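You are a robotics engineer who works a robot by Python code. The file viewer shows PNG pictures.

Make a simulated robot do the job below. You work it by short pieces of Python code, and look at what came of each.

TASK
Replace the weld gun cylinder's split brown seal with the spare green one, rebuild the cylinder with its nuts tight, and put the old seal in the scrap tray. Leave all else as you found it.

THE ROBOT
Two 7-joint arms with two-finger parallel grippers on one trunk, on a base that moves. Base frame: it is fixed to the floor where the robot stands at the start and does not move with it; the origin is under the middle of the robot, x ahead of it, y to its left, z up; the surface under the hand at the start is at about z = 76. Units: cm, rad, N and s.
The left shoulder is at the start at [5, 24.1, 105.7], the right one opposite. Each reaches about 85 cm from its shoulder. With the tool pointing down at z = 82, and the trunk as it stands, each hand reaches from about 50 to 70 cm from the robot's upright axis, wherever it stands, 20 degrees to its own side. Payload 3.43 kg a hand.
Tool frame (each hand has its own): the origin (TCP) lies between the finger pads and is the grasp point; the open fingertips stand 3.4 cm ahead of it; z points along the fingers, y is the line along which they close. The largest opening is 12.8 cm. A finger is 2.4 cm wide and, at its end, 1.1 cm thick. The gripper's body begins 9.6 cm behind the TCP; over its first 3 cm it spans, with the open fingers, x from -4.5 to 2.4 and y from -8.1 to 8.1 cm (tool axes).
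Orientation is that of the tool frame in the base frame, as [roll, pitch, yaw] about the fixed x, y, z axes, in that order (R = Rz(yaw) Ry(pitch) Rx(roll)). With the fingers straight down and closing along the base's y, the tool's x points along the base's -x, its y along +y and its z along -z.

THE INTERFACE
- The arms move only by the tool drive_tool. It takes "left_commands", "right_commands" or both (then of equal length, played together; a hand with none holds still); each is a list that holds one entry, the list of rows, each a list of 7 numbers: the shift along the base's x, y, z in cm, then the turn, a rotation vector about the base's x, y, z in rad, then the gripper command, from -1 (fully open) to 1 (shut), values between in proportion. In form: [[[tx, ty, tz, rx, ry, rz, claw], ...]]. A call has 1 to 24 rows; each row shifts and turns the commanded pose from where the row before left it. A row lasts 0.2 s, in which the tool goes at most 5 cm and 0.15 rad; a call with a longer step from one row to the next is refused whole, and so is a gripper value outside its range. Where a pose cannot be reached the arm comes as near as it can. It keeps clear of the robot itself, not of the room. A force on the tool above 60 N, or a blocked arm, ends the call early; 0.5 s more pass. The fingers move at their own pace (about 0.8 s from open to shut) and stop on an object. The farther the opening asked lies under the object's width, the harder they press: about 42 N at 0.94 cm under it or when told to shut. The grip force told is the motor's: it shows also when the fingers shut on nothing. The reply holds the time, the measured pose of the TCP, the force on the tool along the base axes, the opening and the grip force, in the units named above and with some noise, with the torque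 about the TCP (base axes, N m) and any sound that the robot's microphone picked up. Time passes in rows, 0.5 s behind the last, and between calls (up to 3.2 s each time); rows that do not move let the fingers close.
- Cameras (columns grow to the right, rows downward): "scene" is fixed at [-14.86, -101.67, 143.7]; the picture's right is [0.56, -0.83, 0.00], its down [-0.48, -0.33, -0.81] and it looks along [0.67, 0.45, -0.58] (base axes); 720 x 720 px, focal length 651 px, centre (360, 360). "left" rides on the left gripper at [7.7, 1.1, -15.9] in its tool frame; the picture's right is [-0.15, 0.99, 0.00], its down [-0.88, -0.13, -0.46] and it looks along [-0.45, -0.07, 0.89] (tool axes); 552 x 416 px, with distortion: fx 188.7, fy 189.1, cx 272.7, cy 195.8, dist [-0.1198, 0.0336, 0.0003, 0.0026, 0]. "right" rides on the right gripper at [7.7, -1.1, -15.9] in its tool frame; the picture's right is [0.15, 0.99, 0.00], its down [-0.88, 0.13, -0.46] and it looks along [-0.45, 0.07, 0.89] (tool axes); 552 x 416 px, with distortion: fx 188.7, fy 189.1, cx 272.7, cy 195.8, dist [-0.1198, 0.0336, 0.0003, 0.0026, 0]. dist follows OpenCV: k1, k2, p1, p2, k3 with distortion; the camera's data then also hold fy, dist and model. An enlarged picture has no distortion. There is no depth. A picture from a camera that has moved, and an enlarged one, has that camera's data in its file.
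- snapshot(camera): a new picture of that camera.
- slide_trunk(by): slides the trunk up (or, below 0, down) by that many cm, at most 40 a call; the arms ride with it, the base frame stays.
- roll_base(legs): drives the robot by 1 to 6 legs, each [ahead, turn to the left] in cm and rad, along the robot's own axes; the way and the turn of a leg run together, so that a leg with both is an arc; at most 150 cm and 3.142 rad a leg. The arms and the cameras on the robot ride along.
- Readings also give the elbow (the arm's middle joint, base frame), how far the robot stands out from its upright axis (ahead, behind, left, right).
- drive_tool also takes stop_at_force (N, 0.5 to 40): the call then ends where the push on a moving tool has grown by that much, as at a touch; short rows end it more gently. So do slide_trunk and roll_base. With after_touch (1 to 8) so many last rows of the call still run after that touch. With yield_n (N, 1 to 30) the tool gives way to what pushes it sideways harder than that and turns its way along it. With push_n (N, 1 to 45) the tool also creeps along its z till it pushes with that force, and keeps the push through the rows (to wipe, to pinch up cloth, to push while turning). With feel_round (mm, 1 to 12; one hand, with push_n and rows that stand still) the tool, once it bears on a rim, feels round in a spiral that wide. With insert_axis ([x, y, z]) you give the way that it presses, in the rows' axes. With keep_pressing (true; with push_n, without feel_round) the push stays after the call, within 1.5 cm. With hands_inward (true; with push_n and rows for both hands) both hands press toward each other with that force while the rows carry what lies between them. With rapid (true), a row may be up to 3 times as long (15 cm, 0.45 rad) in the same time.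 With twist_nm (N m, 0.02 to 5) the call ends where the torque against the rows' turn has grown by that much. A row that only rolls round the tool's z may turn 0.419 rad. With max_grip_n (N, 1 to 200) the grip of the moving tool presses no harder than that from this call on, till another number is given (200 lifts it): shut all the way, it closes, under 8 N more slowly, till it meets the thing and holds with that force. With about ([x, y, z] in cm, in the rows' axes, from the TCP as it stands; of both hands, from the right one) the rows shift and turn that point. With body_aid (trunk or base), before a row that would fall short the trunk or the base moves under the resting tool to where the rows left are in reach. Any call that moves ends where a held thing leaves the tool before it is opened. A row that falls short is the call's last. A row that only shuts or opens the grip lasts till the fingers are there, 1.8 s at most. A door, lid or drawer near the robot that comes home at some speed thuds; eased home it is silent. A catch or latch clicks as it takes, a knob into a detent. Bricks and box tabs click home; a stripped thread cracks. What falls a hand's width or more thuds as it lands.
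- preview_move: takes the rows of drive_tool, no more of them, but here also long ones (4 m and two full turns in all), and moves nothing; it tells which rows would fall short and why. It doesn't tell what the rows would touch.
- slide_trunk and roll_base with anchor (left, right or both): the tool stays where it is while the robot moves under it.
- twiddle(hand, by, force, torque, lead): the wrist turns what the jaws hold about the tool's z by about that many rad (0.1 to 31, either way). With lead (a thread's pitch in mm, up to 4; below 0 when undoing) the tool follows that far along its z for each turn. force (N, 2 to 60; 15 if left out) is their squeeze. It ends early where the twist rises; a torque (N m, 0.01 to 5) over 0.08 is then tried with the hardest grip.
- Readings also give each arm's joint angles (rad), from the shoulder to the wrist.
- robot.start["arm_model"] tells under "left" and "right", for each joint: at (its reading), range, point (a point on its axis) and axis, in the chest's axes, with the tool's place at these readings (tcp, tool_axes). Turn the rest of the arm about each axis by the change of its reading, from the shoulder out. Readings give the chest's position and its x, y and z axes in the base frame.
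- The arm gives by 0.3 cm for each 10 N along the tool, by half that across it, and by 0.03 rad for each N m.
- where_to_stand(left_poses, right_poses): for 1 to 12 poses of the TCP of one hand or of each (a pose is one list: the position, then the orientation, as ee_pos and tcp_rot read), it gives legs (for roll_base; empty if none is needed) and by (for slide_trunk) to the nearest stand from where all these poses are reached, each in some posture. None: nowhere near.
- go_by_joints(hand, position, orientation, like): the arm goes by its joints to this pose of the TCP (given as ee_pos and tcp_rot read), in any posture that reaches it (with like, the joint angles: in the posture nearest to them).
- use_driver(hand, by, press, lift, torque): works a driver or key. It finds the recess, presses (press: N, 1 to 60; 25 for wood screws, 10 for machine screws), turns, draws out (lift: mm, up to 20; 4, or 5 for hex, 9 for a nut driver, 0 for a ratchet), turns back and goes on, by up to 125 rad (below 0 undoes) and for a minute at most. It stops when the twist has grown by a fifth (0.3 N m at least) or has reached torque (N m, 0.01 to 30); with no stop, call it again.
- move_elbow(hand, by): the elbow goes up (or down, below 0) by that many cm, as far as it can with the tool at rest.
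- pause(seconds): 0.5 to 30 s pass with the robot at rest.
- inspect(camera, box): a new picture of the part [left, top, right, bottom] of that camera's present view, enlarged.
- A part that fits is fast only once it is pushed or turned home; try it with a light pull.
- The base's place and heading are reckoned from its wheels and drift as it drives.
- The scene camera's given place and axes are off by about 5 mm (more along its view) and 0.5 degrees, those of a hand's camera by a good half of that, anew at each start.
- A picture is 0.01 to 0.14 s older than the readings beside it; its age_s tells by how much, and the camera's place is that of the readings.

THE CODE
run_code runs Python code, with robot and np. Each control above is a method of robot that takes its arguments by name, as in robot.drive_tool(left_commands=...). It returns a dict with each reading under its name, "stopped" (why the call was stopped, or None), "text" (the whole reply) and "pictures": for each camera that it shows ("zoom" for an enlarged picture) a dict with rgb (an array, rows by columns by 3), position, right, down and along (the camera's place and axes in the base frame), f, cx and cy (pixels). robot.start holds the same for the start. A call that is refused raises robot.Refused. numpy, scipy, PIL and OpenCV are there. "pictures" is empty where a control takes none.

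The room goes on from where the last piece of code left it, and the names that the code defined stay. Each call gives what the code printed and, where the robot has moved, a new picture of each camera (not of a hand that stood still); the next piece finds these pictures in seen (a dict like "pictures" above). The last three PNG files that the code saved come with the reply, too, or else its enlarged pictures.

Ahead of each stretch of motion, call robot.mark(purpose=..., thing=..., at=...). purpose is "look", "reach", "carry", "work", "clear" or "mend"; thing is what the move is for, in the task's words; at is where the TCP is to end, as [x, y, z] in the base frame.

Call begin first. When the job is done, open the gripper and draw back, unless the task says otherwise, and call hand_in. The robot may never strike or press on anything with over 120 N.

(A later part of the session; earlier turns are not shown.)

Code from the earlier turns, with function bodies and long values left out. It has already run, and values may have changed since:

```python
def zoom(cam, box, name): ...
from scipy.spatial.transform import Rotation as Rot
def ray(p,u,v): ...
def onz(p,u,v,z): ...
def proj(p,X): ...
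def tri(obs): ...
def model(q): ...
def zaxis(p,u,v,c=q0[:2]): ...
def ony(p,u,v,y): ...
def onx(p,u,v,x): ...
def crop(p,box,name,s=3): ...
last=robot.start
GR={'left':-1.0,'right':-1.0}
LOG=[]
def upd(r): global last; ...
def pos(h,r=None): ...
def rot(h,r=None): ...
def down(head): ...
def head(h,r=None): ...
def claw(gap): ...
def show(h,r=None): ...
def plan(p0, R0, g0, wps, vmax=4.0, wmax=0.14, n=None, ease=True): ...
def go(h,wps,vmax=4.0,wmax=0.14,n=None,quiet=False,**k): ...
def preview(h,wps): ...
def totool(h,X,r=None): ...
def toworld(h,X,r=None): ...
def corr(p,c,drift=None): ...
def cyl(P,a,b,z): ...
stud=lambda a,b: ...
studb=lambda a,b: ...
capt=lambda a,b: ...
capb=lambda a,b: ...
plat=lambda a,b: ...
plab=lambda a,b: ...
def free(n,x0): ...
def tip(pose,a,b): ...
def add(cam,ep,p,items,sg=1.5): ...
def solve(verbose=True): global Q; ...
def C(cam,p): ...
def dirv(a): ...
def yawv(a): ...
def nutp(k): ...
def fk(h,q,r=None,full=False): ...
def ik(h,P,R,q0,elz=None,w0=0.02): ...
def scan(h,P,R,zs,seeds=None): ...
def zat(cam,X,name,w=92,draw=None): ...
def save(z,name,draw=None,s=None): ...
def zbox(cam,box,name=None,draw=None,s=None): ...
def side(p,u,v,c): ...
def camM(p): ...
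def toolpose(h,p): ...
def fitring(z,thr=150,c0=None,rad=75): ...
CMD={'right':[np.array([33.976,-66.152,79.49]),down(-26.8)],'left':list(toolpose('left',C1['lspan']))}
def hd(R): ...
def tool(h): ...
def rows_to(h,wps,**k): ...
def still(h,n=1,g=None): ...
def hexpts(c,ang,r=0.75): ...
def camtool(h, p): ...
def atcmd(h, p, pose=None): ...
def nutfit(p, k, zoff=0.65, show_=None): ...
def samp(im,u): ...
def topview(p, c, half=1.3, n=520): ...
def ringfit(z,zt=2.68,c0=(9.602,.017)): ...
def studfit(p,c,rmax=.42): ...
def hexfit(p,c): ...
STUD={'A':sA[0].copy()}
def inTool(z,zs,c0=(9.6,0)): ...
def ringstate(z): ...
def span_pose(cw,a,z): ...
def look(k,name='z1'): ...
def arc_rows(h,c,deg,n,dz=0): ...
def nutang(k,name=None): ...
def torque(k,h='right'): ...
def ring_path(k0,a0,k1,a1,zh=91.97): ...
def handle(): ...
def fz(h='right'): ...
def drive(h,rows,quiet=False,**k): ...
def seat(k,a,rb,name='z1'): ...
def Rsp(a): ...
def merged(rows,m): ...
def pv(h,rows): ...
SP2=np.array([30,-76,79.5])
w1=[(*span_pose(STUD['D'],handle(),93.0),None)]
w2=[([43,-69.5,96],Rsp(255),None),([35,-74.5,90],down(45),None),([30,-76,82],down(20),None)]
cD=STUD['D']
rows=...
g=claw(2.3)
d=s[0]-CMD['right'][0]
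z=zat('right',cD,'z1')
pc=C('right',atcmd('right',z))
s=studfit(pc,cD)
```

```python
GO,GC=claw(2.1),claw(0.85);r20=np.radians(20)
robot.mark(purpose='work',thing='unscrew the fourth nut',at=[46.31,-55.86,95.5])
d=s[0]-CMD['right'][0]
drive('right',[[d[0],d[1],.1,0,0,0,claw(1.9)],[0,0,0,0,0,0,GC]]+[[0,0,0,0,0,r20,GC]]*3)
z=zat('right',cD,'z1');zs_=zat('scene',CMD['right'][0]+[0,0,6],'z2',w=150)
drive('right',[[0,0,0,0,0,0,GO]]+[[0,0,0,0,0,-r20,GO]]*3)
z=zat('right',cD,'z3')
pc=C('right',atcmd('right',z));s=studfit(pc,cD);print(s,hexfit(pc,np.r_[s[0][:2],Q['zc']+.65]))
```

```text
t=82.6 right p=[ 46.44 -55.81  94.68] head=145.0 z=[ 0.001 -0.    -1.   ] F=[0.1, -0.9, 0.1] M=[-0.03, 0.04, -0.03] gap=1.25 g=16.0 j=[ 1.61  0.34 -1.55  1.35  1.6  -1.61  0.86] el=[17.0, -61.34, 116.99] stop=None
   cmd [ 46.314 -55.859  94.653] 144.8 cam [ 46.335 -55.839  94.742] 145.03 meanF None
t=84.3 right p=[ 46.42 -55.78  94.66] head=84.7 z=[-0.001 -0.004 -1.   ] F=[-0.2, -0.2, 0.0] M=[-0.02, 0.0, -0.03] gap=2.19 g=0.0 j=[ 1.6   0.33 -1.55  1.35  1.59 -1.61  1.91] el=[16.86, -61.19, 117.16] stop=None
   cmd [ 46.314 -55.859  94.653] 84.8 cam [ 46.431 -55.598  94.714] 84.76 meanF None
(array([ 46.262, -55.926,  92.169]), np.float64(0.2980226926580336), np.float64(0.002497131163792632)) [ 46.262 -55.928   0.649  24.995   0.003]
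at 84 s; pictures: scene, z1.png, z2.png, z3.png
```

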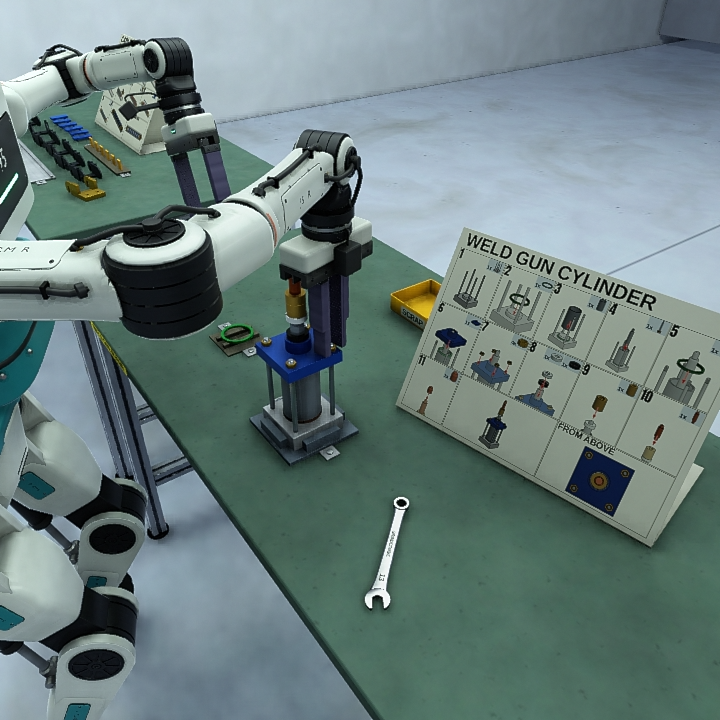

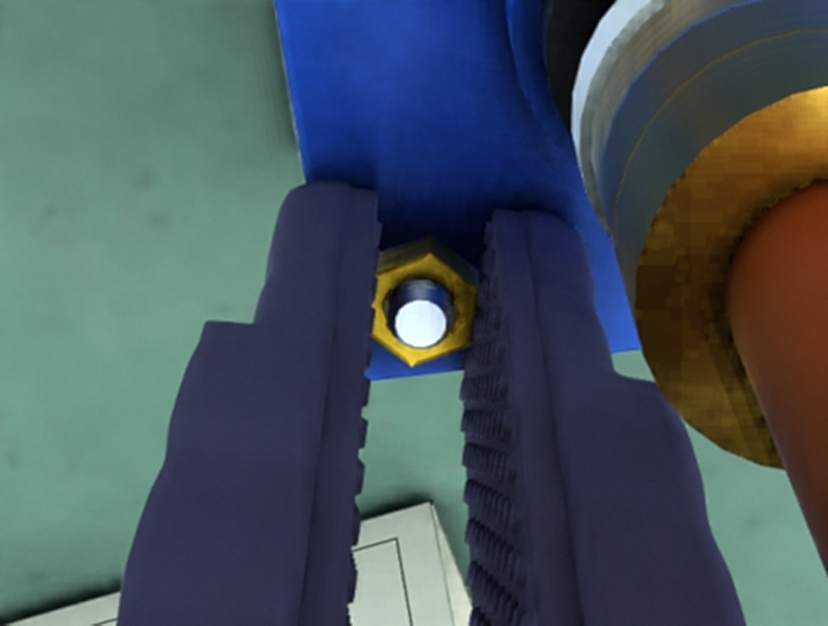

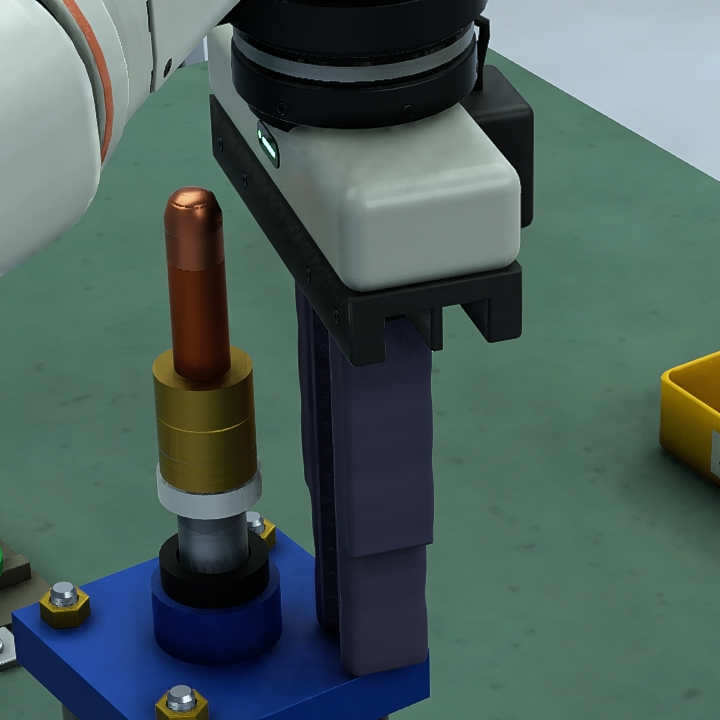

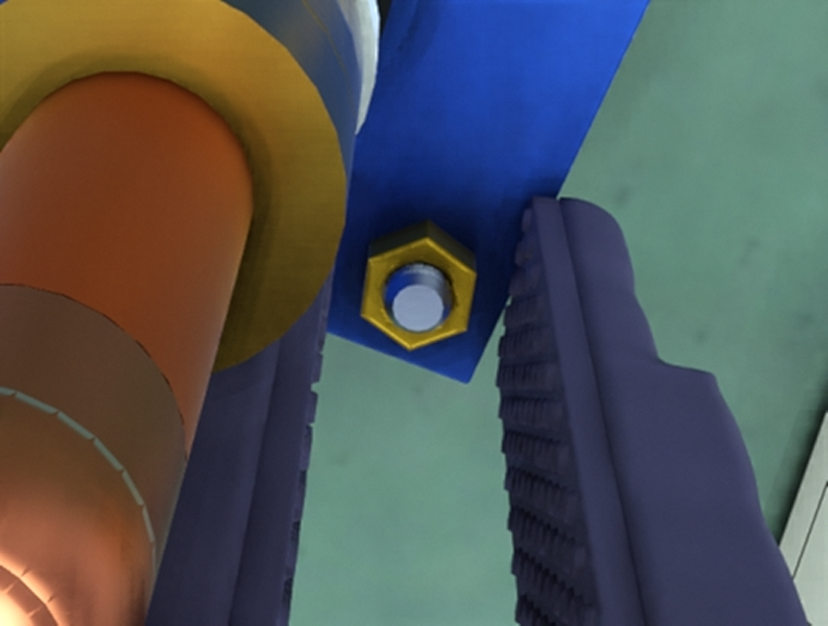

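```python
def nutstate(h,k,name=None,zguess=None):
    z=zat(h,STUD[k],name);pc=C(h,atcmd(h,z,CMD[h]));s=studfit(pc,np.r_[CMD[h][0][:2],Q['zs']],rmax=.38)
    zt=zguess or CMD[h][0][2]-94.65+Q['zc']+.65
    for it in range(2):
        hx=hexfit(pc,np.r_[s[0][:2],zt]);v=(pc['position']-np.r_[hx[:2],zt]);v=v[:2]/v[2]
        zt+=float((s[0][:2]-hx[:2])@v/(v@v))
    hx=hexfit(pc,np.r_[s[0][:2],zt])
    return dict(stud=s[0][:2].round(3),r=round(s[1],3),rise=round(zt-Q['zc']-.65,3),ang=round(hx[3],1),ap=round(hx[2],3),res=round(hx[4],3),lat=round(float(np.linalg.norm(hx[:2]-s[0][:2])),3))
def strokes(h,n,sg,dz,off=(0,0),**k):
    rows=[]
    for i in range(n):
        rows+=[[0,0,0,0,0,0,GC]]+[[0,0,dz/3,0,0,sg*r20,GC]]*3+[[0,0,0,0,0,0,GO]]+[[0,0,0,0,0,-sg*r20,GO]]*3
    for r_ in(5,6,7): rows[r_]=[off[0]/3,off[1]/3]+rows[r_][2:]
    return drive(h,rows,quiet=True,**k)
NS={'D':1};print(nutstate('right','D'))
for i in range(4):
    strokes('right',3,1,.0208);NS['D']+=3
    print(NS['D'],last['time_s'],last['right_force'],last['stopped'],nutstate('right','D','z1'))
    if last['stopped']: break
zs_=zat('scene',cD,'z2')
```

```text
{'stud': array([ 46.261, -55.926]), 'r': np.float64(0.298), 'rise': np.float64(0.003), 'ang': np.float64(25.0), 'ap': np.float64(0.649), 'res': np.float64(0.003), 'lat': 0.001}
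4 91.7 [0.7, 0.0, 0.4] None {'stud': array([ 46.261, -55.91 ]), 'r': np.float64(0.298), 'rise': np.float64(0.072), 'ang': np.float64(24.5), 'ap': np.float64(0.649), 'res': np.float64(0.003), 'lat': 0.003}
7 100.4 [0.0, -0.3, 0.2] None {'stud': array([ 46.331, -55.865]), 'r': np.float64(0.297), 'rise': np.float64(0.133), 'ang': np.float64(25.2), 'ap': np.float64(0.646), 'res': np.float64(0.003), 'lat': 0.001}
10 108.5 [-0.1, -0.3, -0.3] None {'stud': array([ 46.292, -55.819]), 'r': np.float64(0.296), 'rise': np.float64(0.195), 'ang': np.float64(24.8), 'ap': np.float64(0.646), 'res': np.float64(0.003), 'lat': 0.001}
13 116.8 [0.7, -0.5, -0.6] None {'stud': array([ 46.308, -55.767]), 'r': np.float64(0.298), 'rise': np.float64(0.259), 'ang': np.float64(23.4), 'ap': np.float64(0.647), 'res': np.float64(0.003), 'lat': 0.001}
at 117 s; pictures: scene, right, z1.png, z2.png
```

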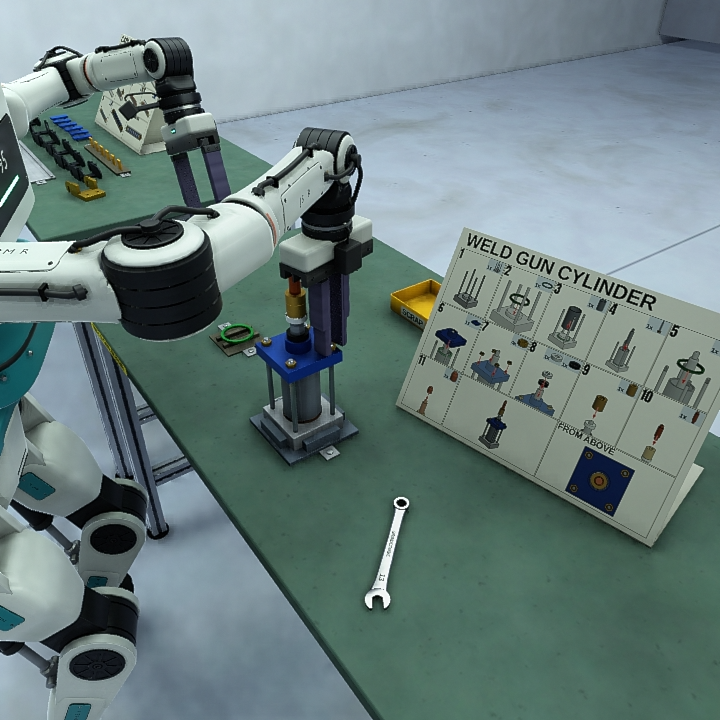

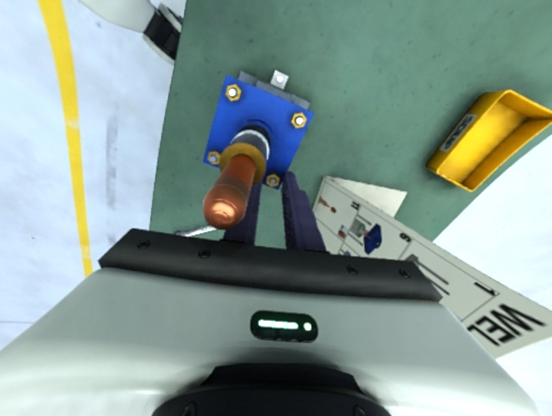

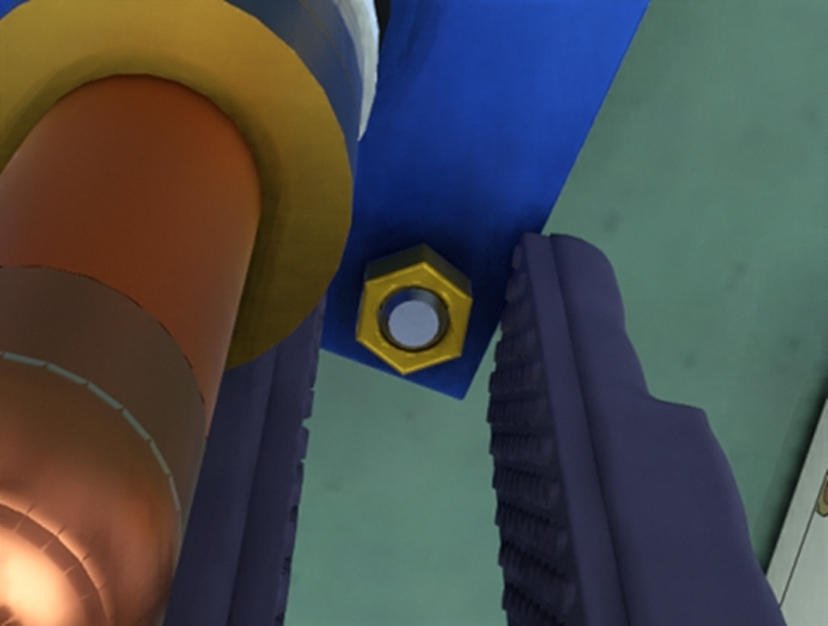

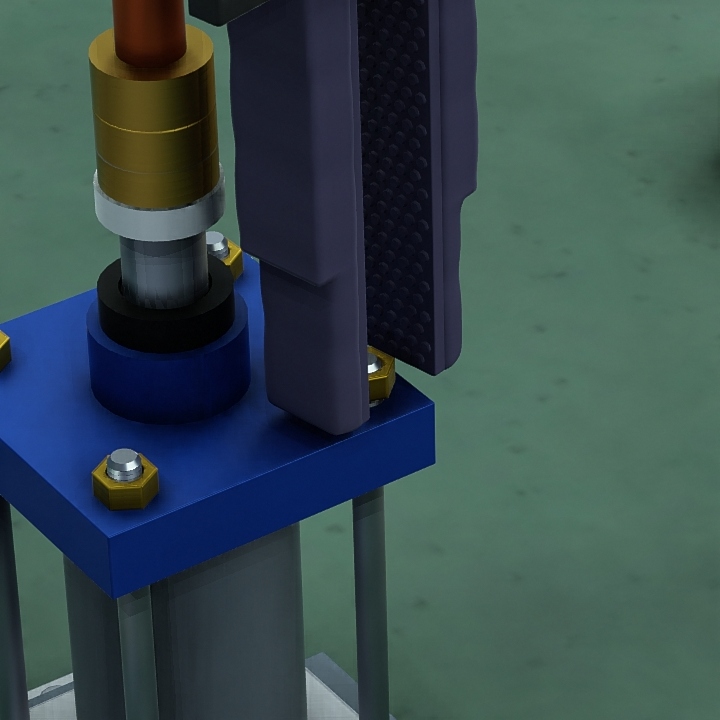

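```python
def hexonly(h,k,name=None):
    z=zat(h,STUD[k],name);pc=C(h,atcmd(h,z,CMD[h]));zt=CMD[h][0][2]-94.65+Q['zc']+.65
    return hexfit(pc,np.r_[CMD[h][0][:2],zt])
for i in range(6):
    strokes('right',3,1,.0208);NS['D']+=3
    hx=hexonly('right','D','z1');print(NS['D'],last['time_s'],last['right_force'],last['stopped'],hx,CMD['right'][0])
    if last['stopped'] or np.linalg.norm(hx[:2]-CMD['right'][0][:2])>.25 or abs(hx[3]-25)>10: break
zs_=zat('scene',cD,'z2');zl_=zat('left',cD,'z3')
```

```text
16 125.0 [-0.2, 0.0, -0.1] None [ 46.312 -55.891   0.645  24.768   0.003] [ 46.314 -55.859  94.965]
19 133.3 [-0.8, 0.2, 1.0] None [ 46.324 -55.841   0.645  24.697   0.003] [ 46.314 -55.859  95.027]
22 141.6 [-0.9, -0.5, 0.4] None [ 46.259 -55.867   0.644  24.962   0.003] [ 46.314 -55.859  95.089]
25 150.9 [0.2, 0.3, 0.1] None [ 46.309 -55.77    0.641  25.423   0.003] [ 46.314 -55.859  95.152]
28 160.0 [-1.0, -0.2, 0.1] None [ 46.33  -55.839   0.643  24.809   0.003] [ 46.314 -55.859  95.214]
31 168.1 [0.2, 0.8, 0.1] None [ 46.362 -55.703   0.642  24.349   0.004] [ 46.314 -55.859  95.277]
at 168 s; pictures: scene, right, z1.png, z2.png, z3.png
```

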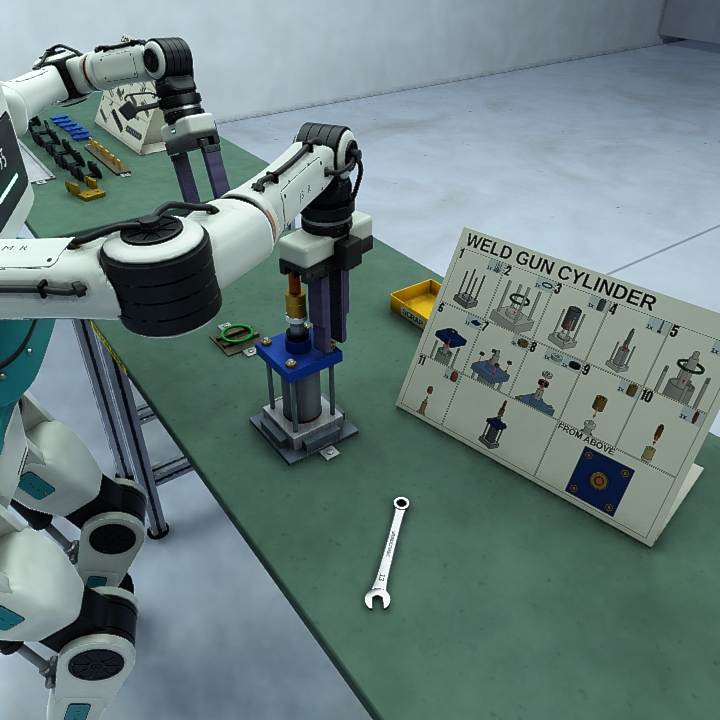

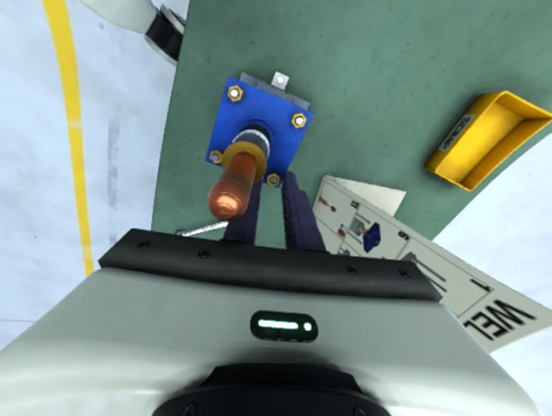

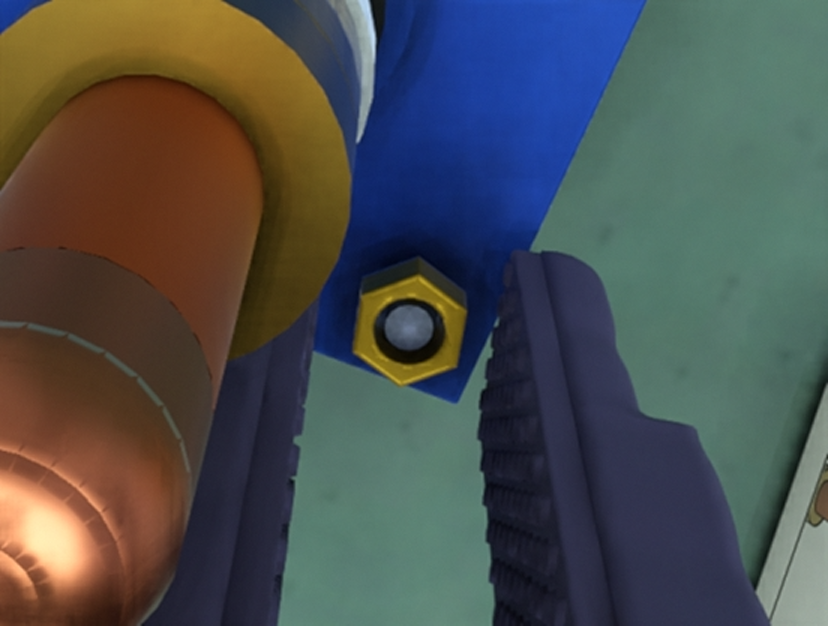

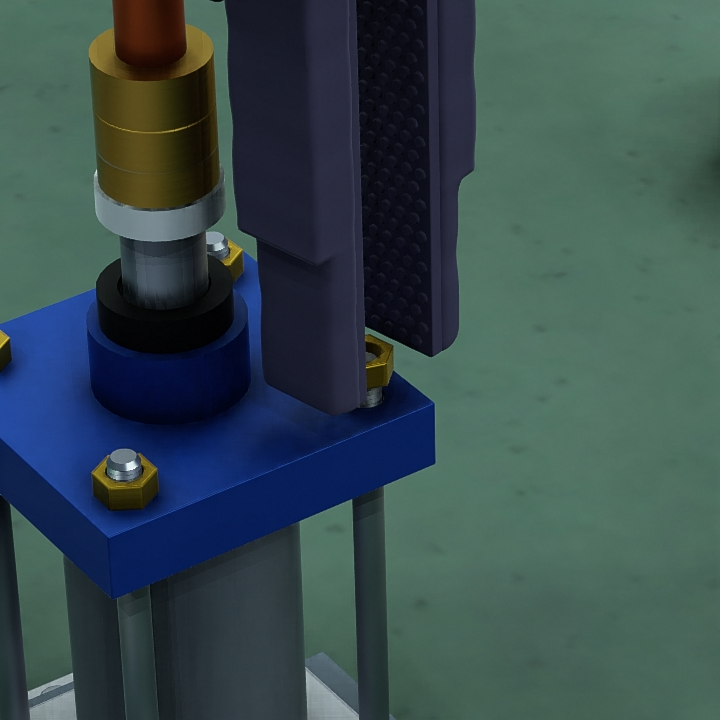

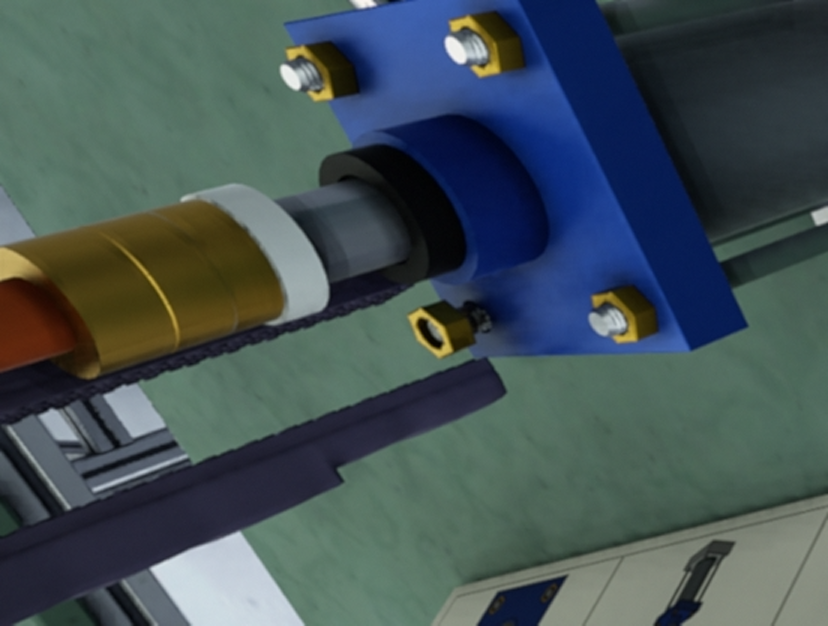

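```python
PULL=.2
def pull_stroke(h,plain,held):
    rows=[]
    if held: rows+=[[0,0,0,0,0,0,GO]]+[[0,0,-PULL/3,0,0,-r20,GO]]*3
    for i in range(plain): rows+=[[0,0,0,0,0,0,GC]]+[[0,0,.0208/3,0,0,r20,GC]]*3+[[0,0,0,0,0,0,GO]]+[[0,0,0,0,0,-r20,GO]]*3
    rows+=[[0,0,0,0,0,0,GC]]+[[0,0,(.0208+PULL)/3,0,0,r20,GC]]*3+[[0,0,0,0,0,0,GC]]*2
    return drive(h,rows,quiet=True)
held=False
for i in range(10):
    pull_stroke('right',1,held);held=True;NS['D']+=2
    print(NS['D'],last['time_s'],last.get('right_mean force'),last['right_finger_gap'],last['right_grip_force'],last['stopped'],CMD['right'][0])
    if fz()>-1.5 or last['stopped']: break
z=zat('right',cD,'z1');zs_=zat('scene',cD,'z2');zl_=zat('left',cD,'z3')
```

```text
33 172.6 [-1.16, -0.31, 0.18] 1.25 14.9 None [ 46.314 -55.859  95.518]
at 173 s; pictures: scene, right, z1.png, z2.png, z3.png
```

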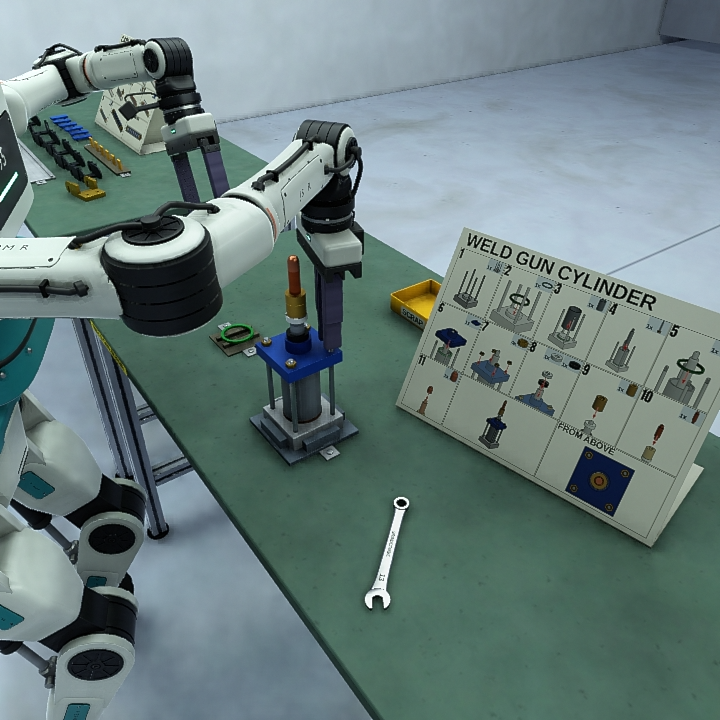

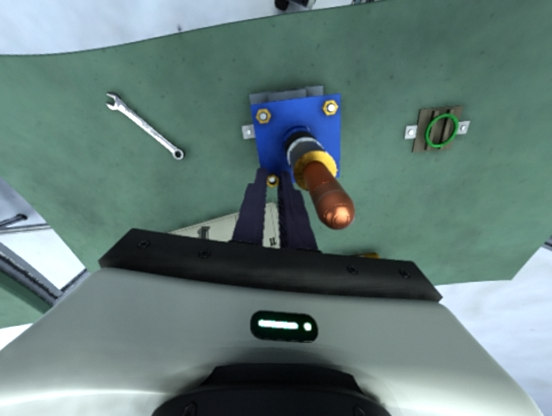

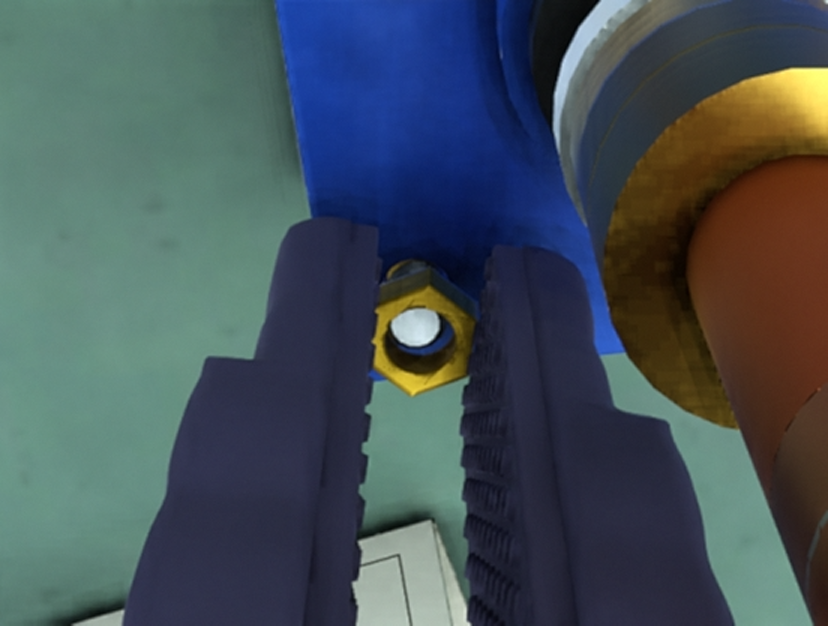

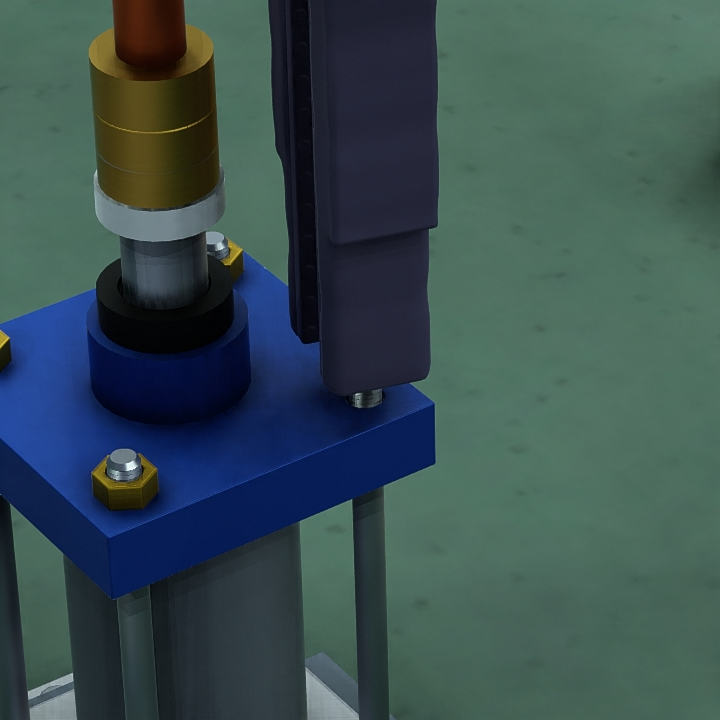

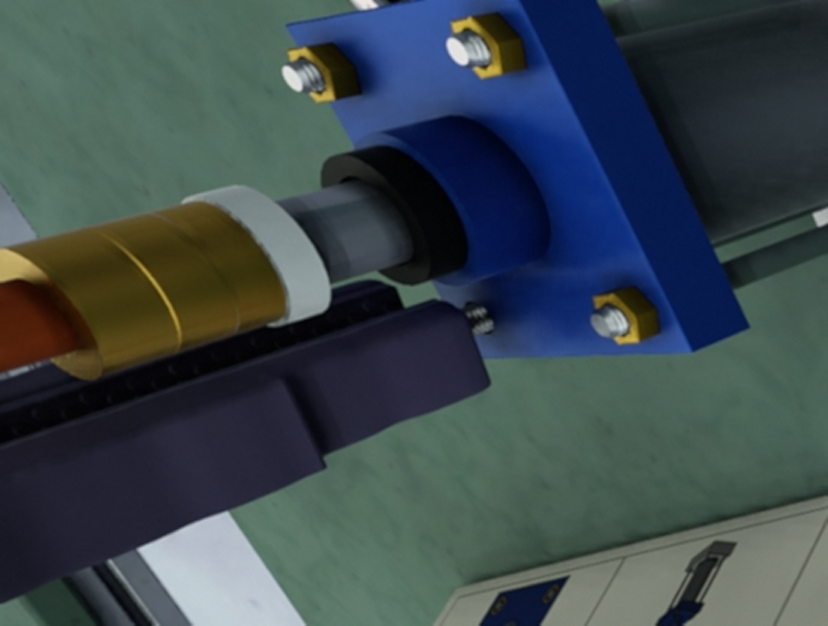

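```python
def nut_in_tool(h,z,zt=2.89):
    ct=camtool(h,z);return hexfit(ct,np.array([0,0,zt])),ct
hx,ct=nut_in_tool('right',z);print(hx);print(studfit(ct,[0,0,CMD['right'][0][2]-Q['zs']],rmax=.36))
# the front corner's top and bottom give the nut's height in the fingers
for zt in(2.7,2.89,3.1): print(zt,hexfit(ct,np.array([0,0,zt])))
GC2=claw(0.6)
drive('right',[[0,0,.25,0,0,0,GC2],[0,0,.35,0,0,0,GC2],[0,0,.5,0,0,0,GC2]],stop_at_force=4)
z=zat('right',CMD['right'][0]-[0,0,3],'z1');print(nut_in_tool('right',z)[0]);zs_=zat('scene',cD,'z2');zl_=zat('left',cD,'z3')
```

```text
[ 0.021 -0.037  0.63  59.317  0.009]
(array([ 0.038, -0.099,  3.349]), np.float64(0.28899491793983983), np.float64(0.006234386473325221))
2.7 [ 0.098 -0.049  0.623 59.242  0.009]
2.89 [ 0.021 -0.037  0.63  59.317  0.009]
3.1 [-0.068 -0.023  0.636 59.119  0.01 ]
t=173.6 right p=[ 46.53 -55.86  97.04] head=144.7 z=[ 0.002  0.003 -1.   ] F=[0.4, -0.8, -0.6] M=[-0.04, -0.03, 0.02] gap=1.24 g=23.3 j=[ 1.62  0.33 -1.51  1.34  1.6  -1.66  0.86] el=[17.0, -61.18, 117.92] stop=None
   cmd [ 46.314 -55.859  96.618] 144.8 cam [ 46.297 -55.768  96.916] 144.79 meanF None
[ 0.023 -0.037  0.628 58.716  0.011]
at 174 s; pictures: scene, right, z1.png, z2.png, z3.png
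```

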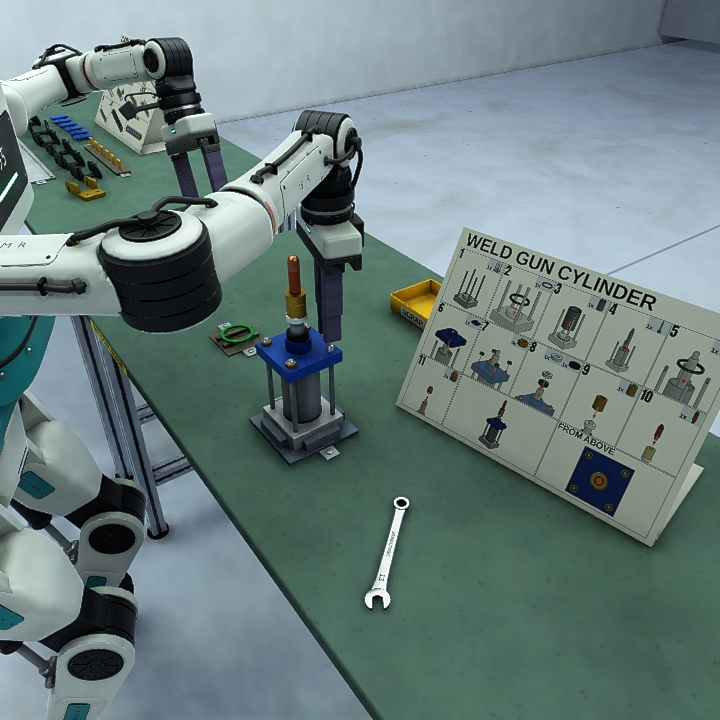

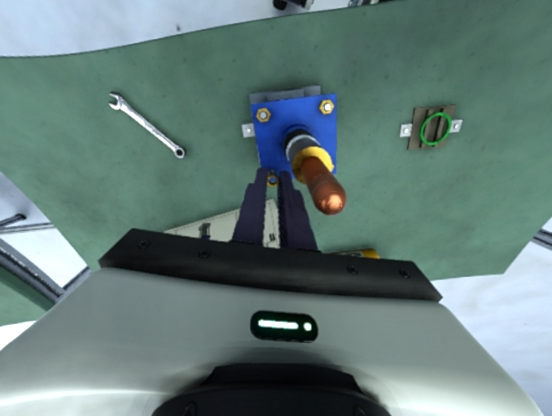

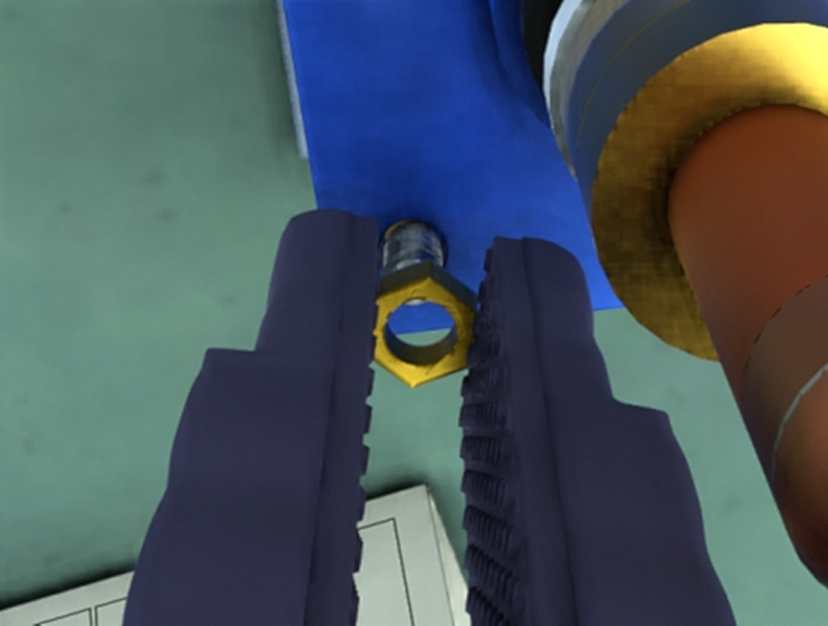

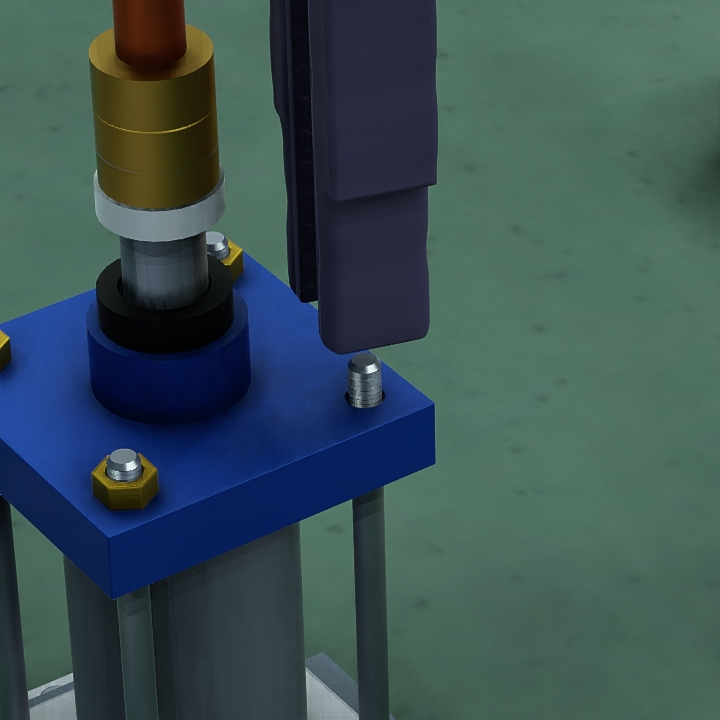

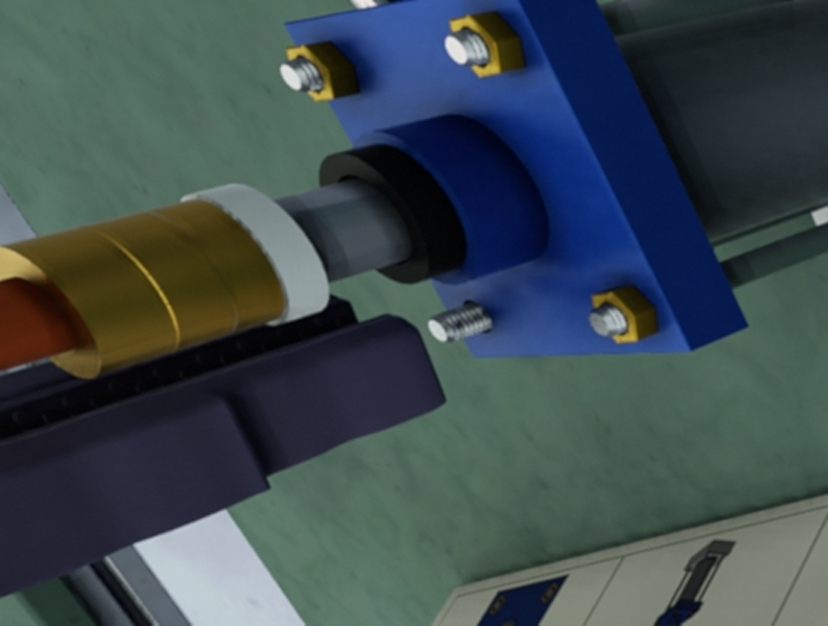

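```python
PARK={}
def park(h,k,xy,heading,via):
    robot.mark(purpose='carry',thing='nut to the bench',at=[xy[0],xy[1],79.5])
    rows=rows_to(h,via+[([xy[0],xy[1],84],down(heading),None),([xy[0],xy[1],80.3],None,None)],vmax=3.5)
    if not pv(h,rows): return False
    drive(h,rows,quiet=True)
    drive(h,[[0,0,-.25,0,0,0,GR[h]]]*2+[[0,0,-.12,0,0,0,GR[h]]]*4,stop_at_force=2.5)
    PARK[k]=dict(h=h,p=CMD[h][0].copy(),hd=heading);return True
park('right','D',(39.3,-65.8),150,[([44.5,-61,97],None,None),([40.5,-65,91],None,None)])
z=zat('right',CMD['right'][0]-[0,0,3],'z1');print(nut_in_tool('right',z)[0]);zs_=zat('scene',CMD['right'][0]-[0,0,3],'z2')
```

```text
every row is in reach
t=177.8 right p=[ 39.37 -65.71  79.82] head=149.8 z=[-0.005  0.002 -1.   ] F=[0.3, 1.0, -0.7] M=[0.0, -0.02, 0.0] gap=1.24 g=22.4 j=[ 1.36  0.55 -1.63  1.29  1.44 -1.36  0.52] el=[10.33, -63.42, 109.95] stop=stopped in row 6 (right hand): the force on the tool changed by as much as was asked; the commanded pose now lies on the row's line, as far along as the tool got
   cmd [ 39.3   -65.8    79.837] 150.0 cam [ 39.433 -65.646  79.859] 149.83 meanF None
[ 0.012 -0.038  0.624 58.749  0.014]
at 178 s; pictures: scene, right, z1.png, z2.png
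```

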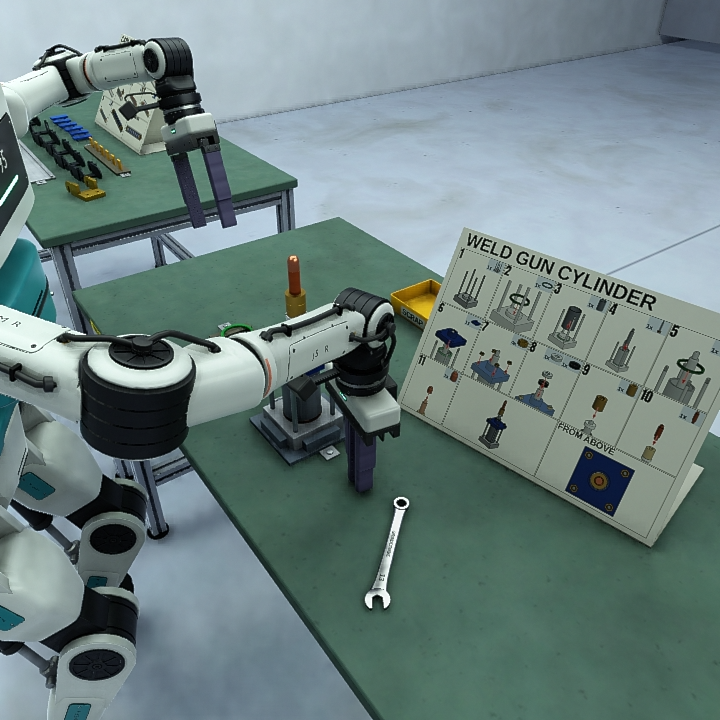

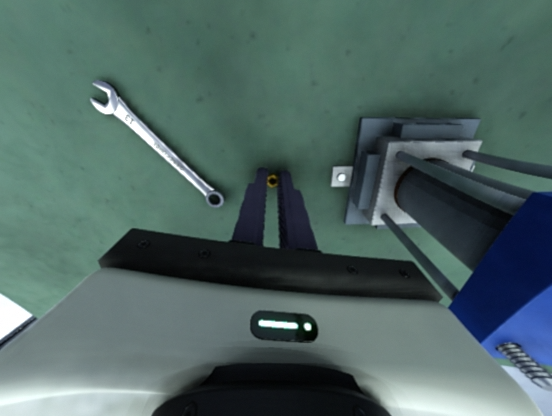

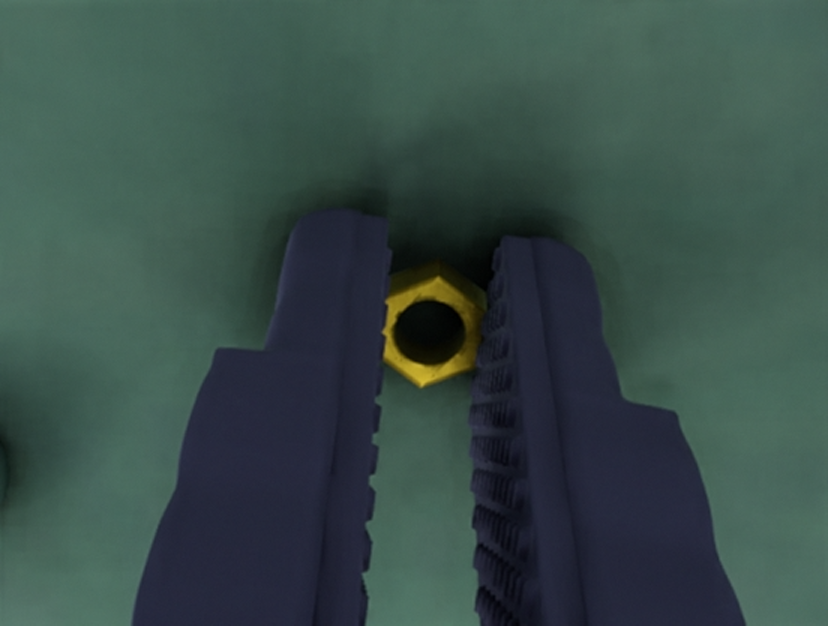

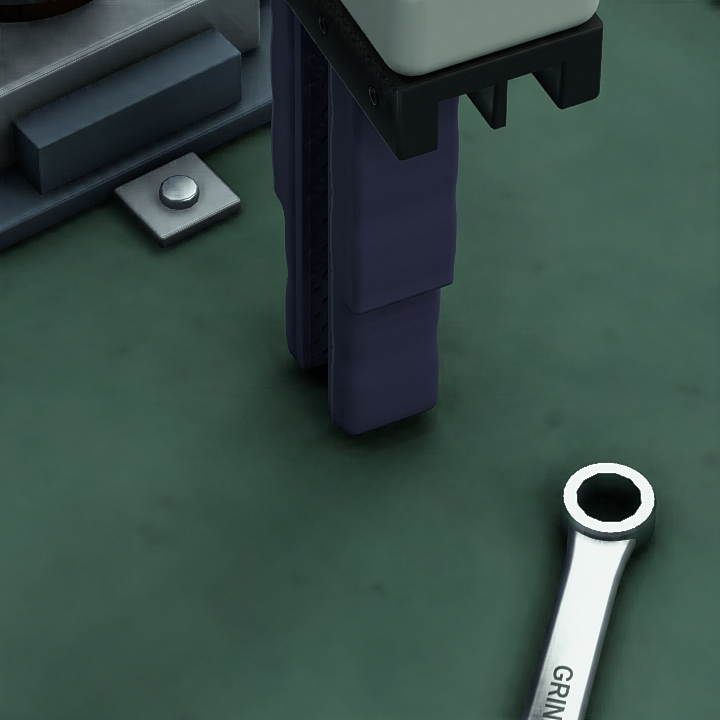

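```python
for r in LOG[-19:]: print(r['time_s'],r['right_ee_pos'],round(hd(Rot.from_euler('xyz',r['right_tcp_rot'])),1),r['chest position'],r['right_force'])
```

```text
75.5 [30.03, -76.03, 79.51] 19.9 [14.17, -13.55, 116.22] [0.1, 1.8, 0.4]
78.4 [46.53, -55.81, 96.15] 84.1 [14.11, -13.54, 116.08] [0.0, -0.4, 0.3]
80.8 [46.44, -55.9, 94.56] 84.6 [14.11, -13.55, 116.07] [0.3, -0.3, 0.1]
82.6 [46.44, -55.81, 94.68] 145.0 [14.11, -13.55, 116.04] [0.1, -0.9, 0.1]
84.3 [46.42, -55.78, 94.66] 84.7 [14.14, -13.44, 116.14] [-0.2, -0.2, 0.0]
91.7 [46.55, -55.71, 94.75] 84.6 [14.14, -13.45, 116.13] [0.7, 0.0, 0.4]
100.4 [46.34, -55.88, 94.93] 84.5 [14.21, -13.54, 115.91] [0.0, -0.3, 0.2]
108.5 [46.37, -55.92, 94.98] 84.3 [14.3, -13.56, 115.66] [-0.1, -0.3, -0.3]
116.8 [46.43, -55.89, 95.0] 84.5 [14.22, -13.59, 115.88] [0.7, -0.5, -0.6]
125.0 [46.42, -55.7, 95.15] 84.6 [14.12, -13.62, 116.19] [-0.2, 0.0, -0.1]
133.3 [46.41, -55.87, 95.26] 84.7 [14.25, -13.69, 115.91] [-0.8, 0.2, 1.0]
141.6 [46.49, -55.82, 95.32] 84.3 [14.26, -13.57, 115.94] [-0.9, -0.5, 0.4]
150.9 [46.42, -55.8, 95.5] 84.6 [14.31, -13.67, 116.19] [0.2, 0.3, 0.1]
160.0 [46.4, -55.76, 95.52] 84.5 [14.32, -13.66, 116.16] [-1.0, -0.2, 0.1]
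168.1 [46.28, -55.89, 95.65] 84.5 [14.25, -13.62, 116.23] [0.2, 0.8, 0.1]
172.6 [46.58, -55.64, 95.88] 144.6 [14.37, -13.45, 116.29] [-1.9, 0.2, -0.2]
173.6 [46.53, -55.86, 97.04] 144.7 [14.38, -13.44, 116.28] [0.4, -0.8, -0.6]
175.8 [39.34, -65.42, 80.71] 149.8 [14.26, -13.58, 115.89] [-0.1, 0.1, 0.1]
177.8 [39.37, -65.71, 79.82] 149.8 [14.25, -13.57, 115.89] [0.3, 1.0, -0.7]
at 178 s; pictures: none, as the robot has not moved
```

```python
_drive=drive
def qrows(rows):
    A=np.array(rows,float);Cs=np.cumsum(A[:,:6],0);Cs=np.c_[Cs[:,:3].round(2),Cs[:,3:].round(3)]
    D=np.diff(np.vstack([np.zeros(6),Cs]),axis=0);return np.c_[D[:,:3].round(2),D[:,3:].round(3),A[:,6].round(3)].tolist()
def drive(h,rows,quiet=False,**k): return _drive(h,qrows(rows),quiet,**k)
def release(h,gap=2.4):
    robot.mark(purpose='clear',thing='nut',at=list(CMD[h][0]+[0,0,3]))
    drive(h,[[0,0,0,0,0,0,claw(gap)]],quiet=True)
def to_nut(h,k,heading,via,xy=None):
    c=STUD[k] if xy is None else xy
    robot.mark(purpose='reach',thing='nut '+k,at=[c[0],c[1],94.7])
    rows=rows_to(h,via+[([c[0],c[1],97.3],down(heading),claw(2.3)),([c[0],c[1],96.0],None,None)],vmax=3.5)+still(h,2,claw(2.3))
    if not pv(h,rows): return None
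    drive(h,rows);z=zat(h,c,'z1');pc=C(h,atcmd(h,z,CMD[h]));s=studfit(pc,np.r_[c[:2],Q['zs']],rmax=.38);hx=hexfit(pc,np.r_[s[0][:2],Q['zc']+.65]);print(s,hx);return s[0],hx
release('right')
p=CMD['right'][0]
res=to_nut('right','C',193.3,[(p+[0,0,4],None,None),([46,-63,95],down(165),None),([52,-56.5,98],down(180),None),([51.5,-50.5,98],down(190),None)])
```

```text
every row is in reach
t=181.7 right p=[ 48.46 -49.62  95.96] head=-166.8 z=[-0.     0.002 -1.   ] F=[0.1, -0.2, 0.2] M=[0.01, -0.04, -0.01] gap=2.31 g=0.0 j=[ 1.59  0.21 -1.5   1.36  1.58 -1.65  0.16] el=[20.18, -59.15, 117.18] stop=None
   cmd [ 48.5   -49.66   95.997] -166.68 cam [ 48.355 -49.526  95.867] -166.69 meanF [0.22, -0.4, -0.08]
(array([ 48.517, -49.56 ,  92.169]), np.float64(0.2679965035975127), np.float64(0.06221358388793535)) [ 48.508 -49.608   0.713  24.468   0.049]
at 182 s; pictures: scene, right, z1.png
```

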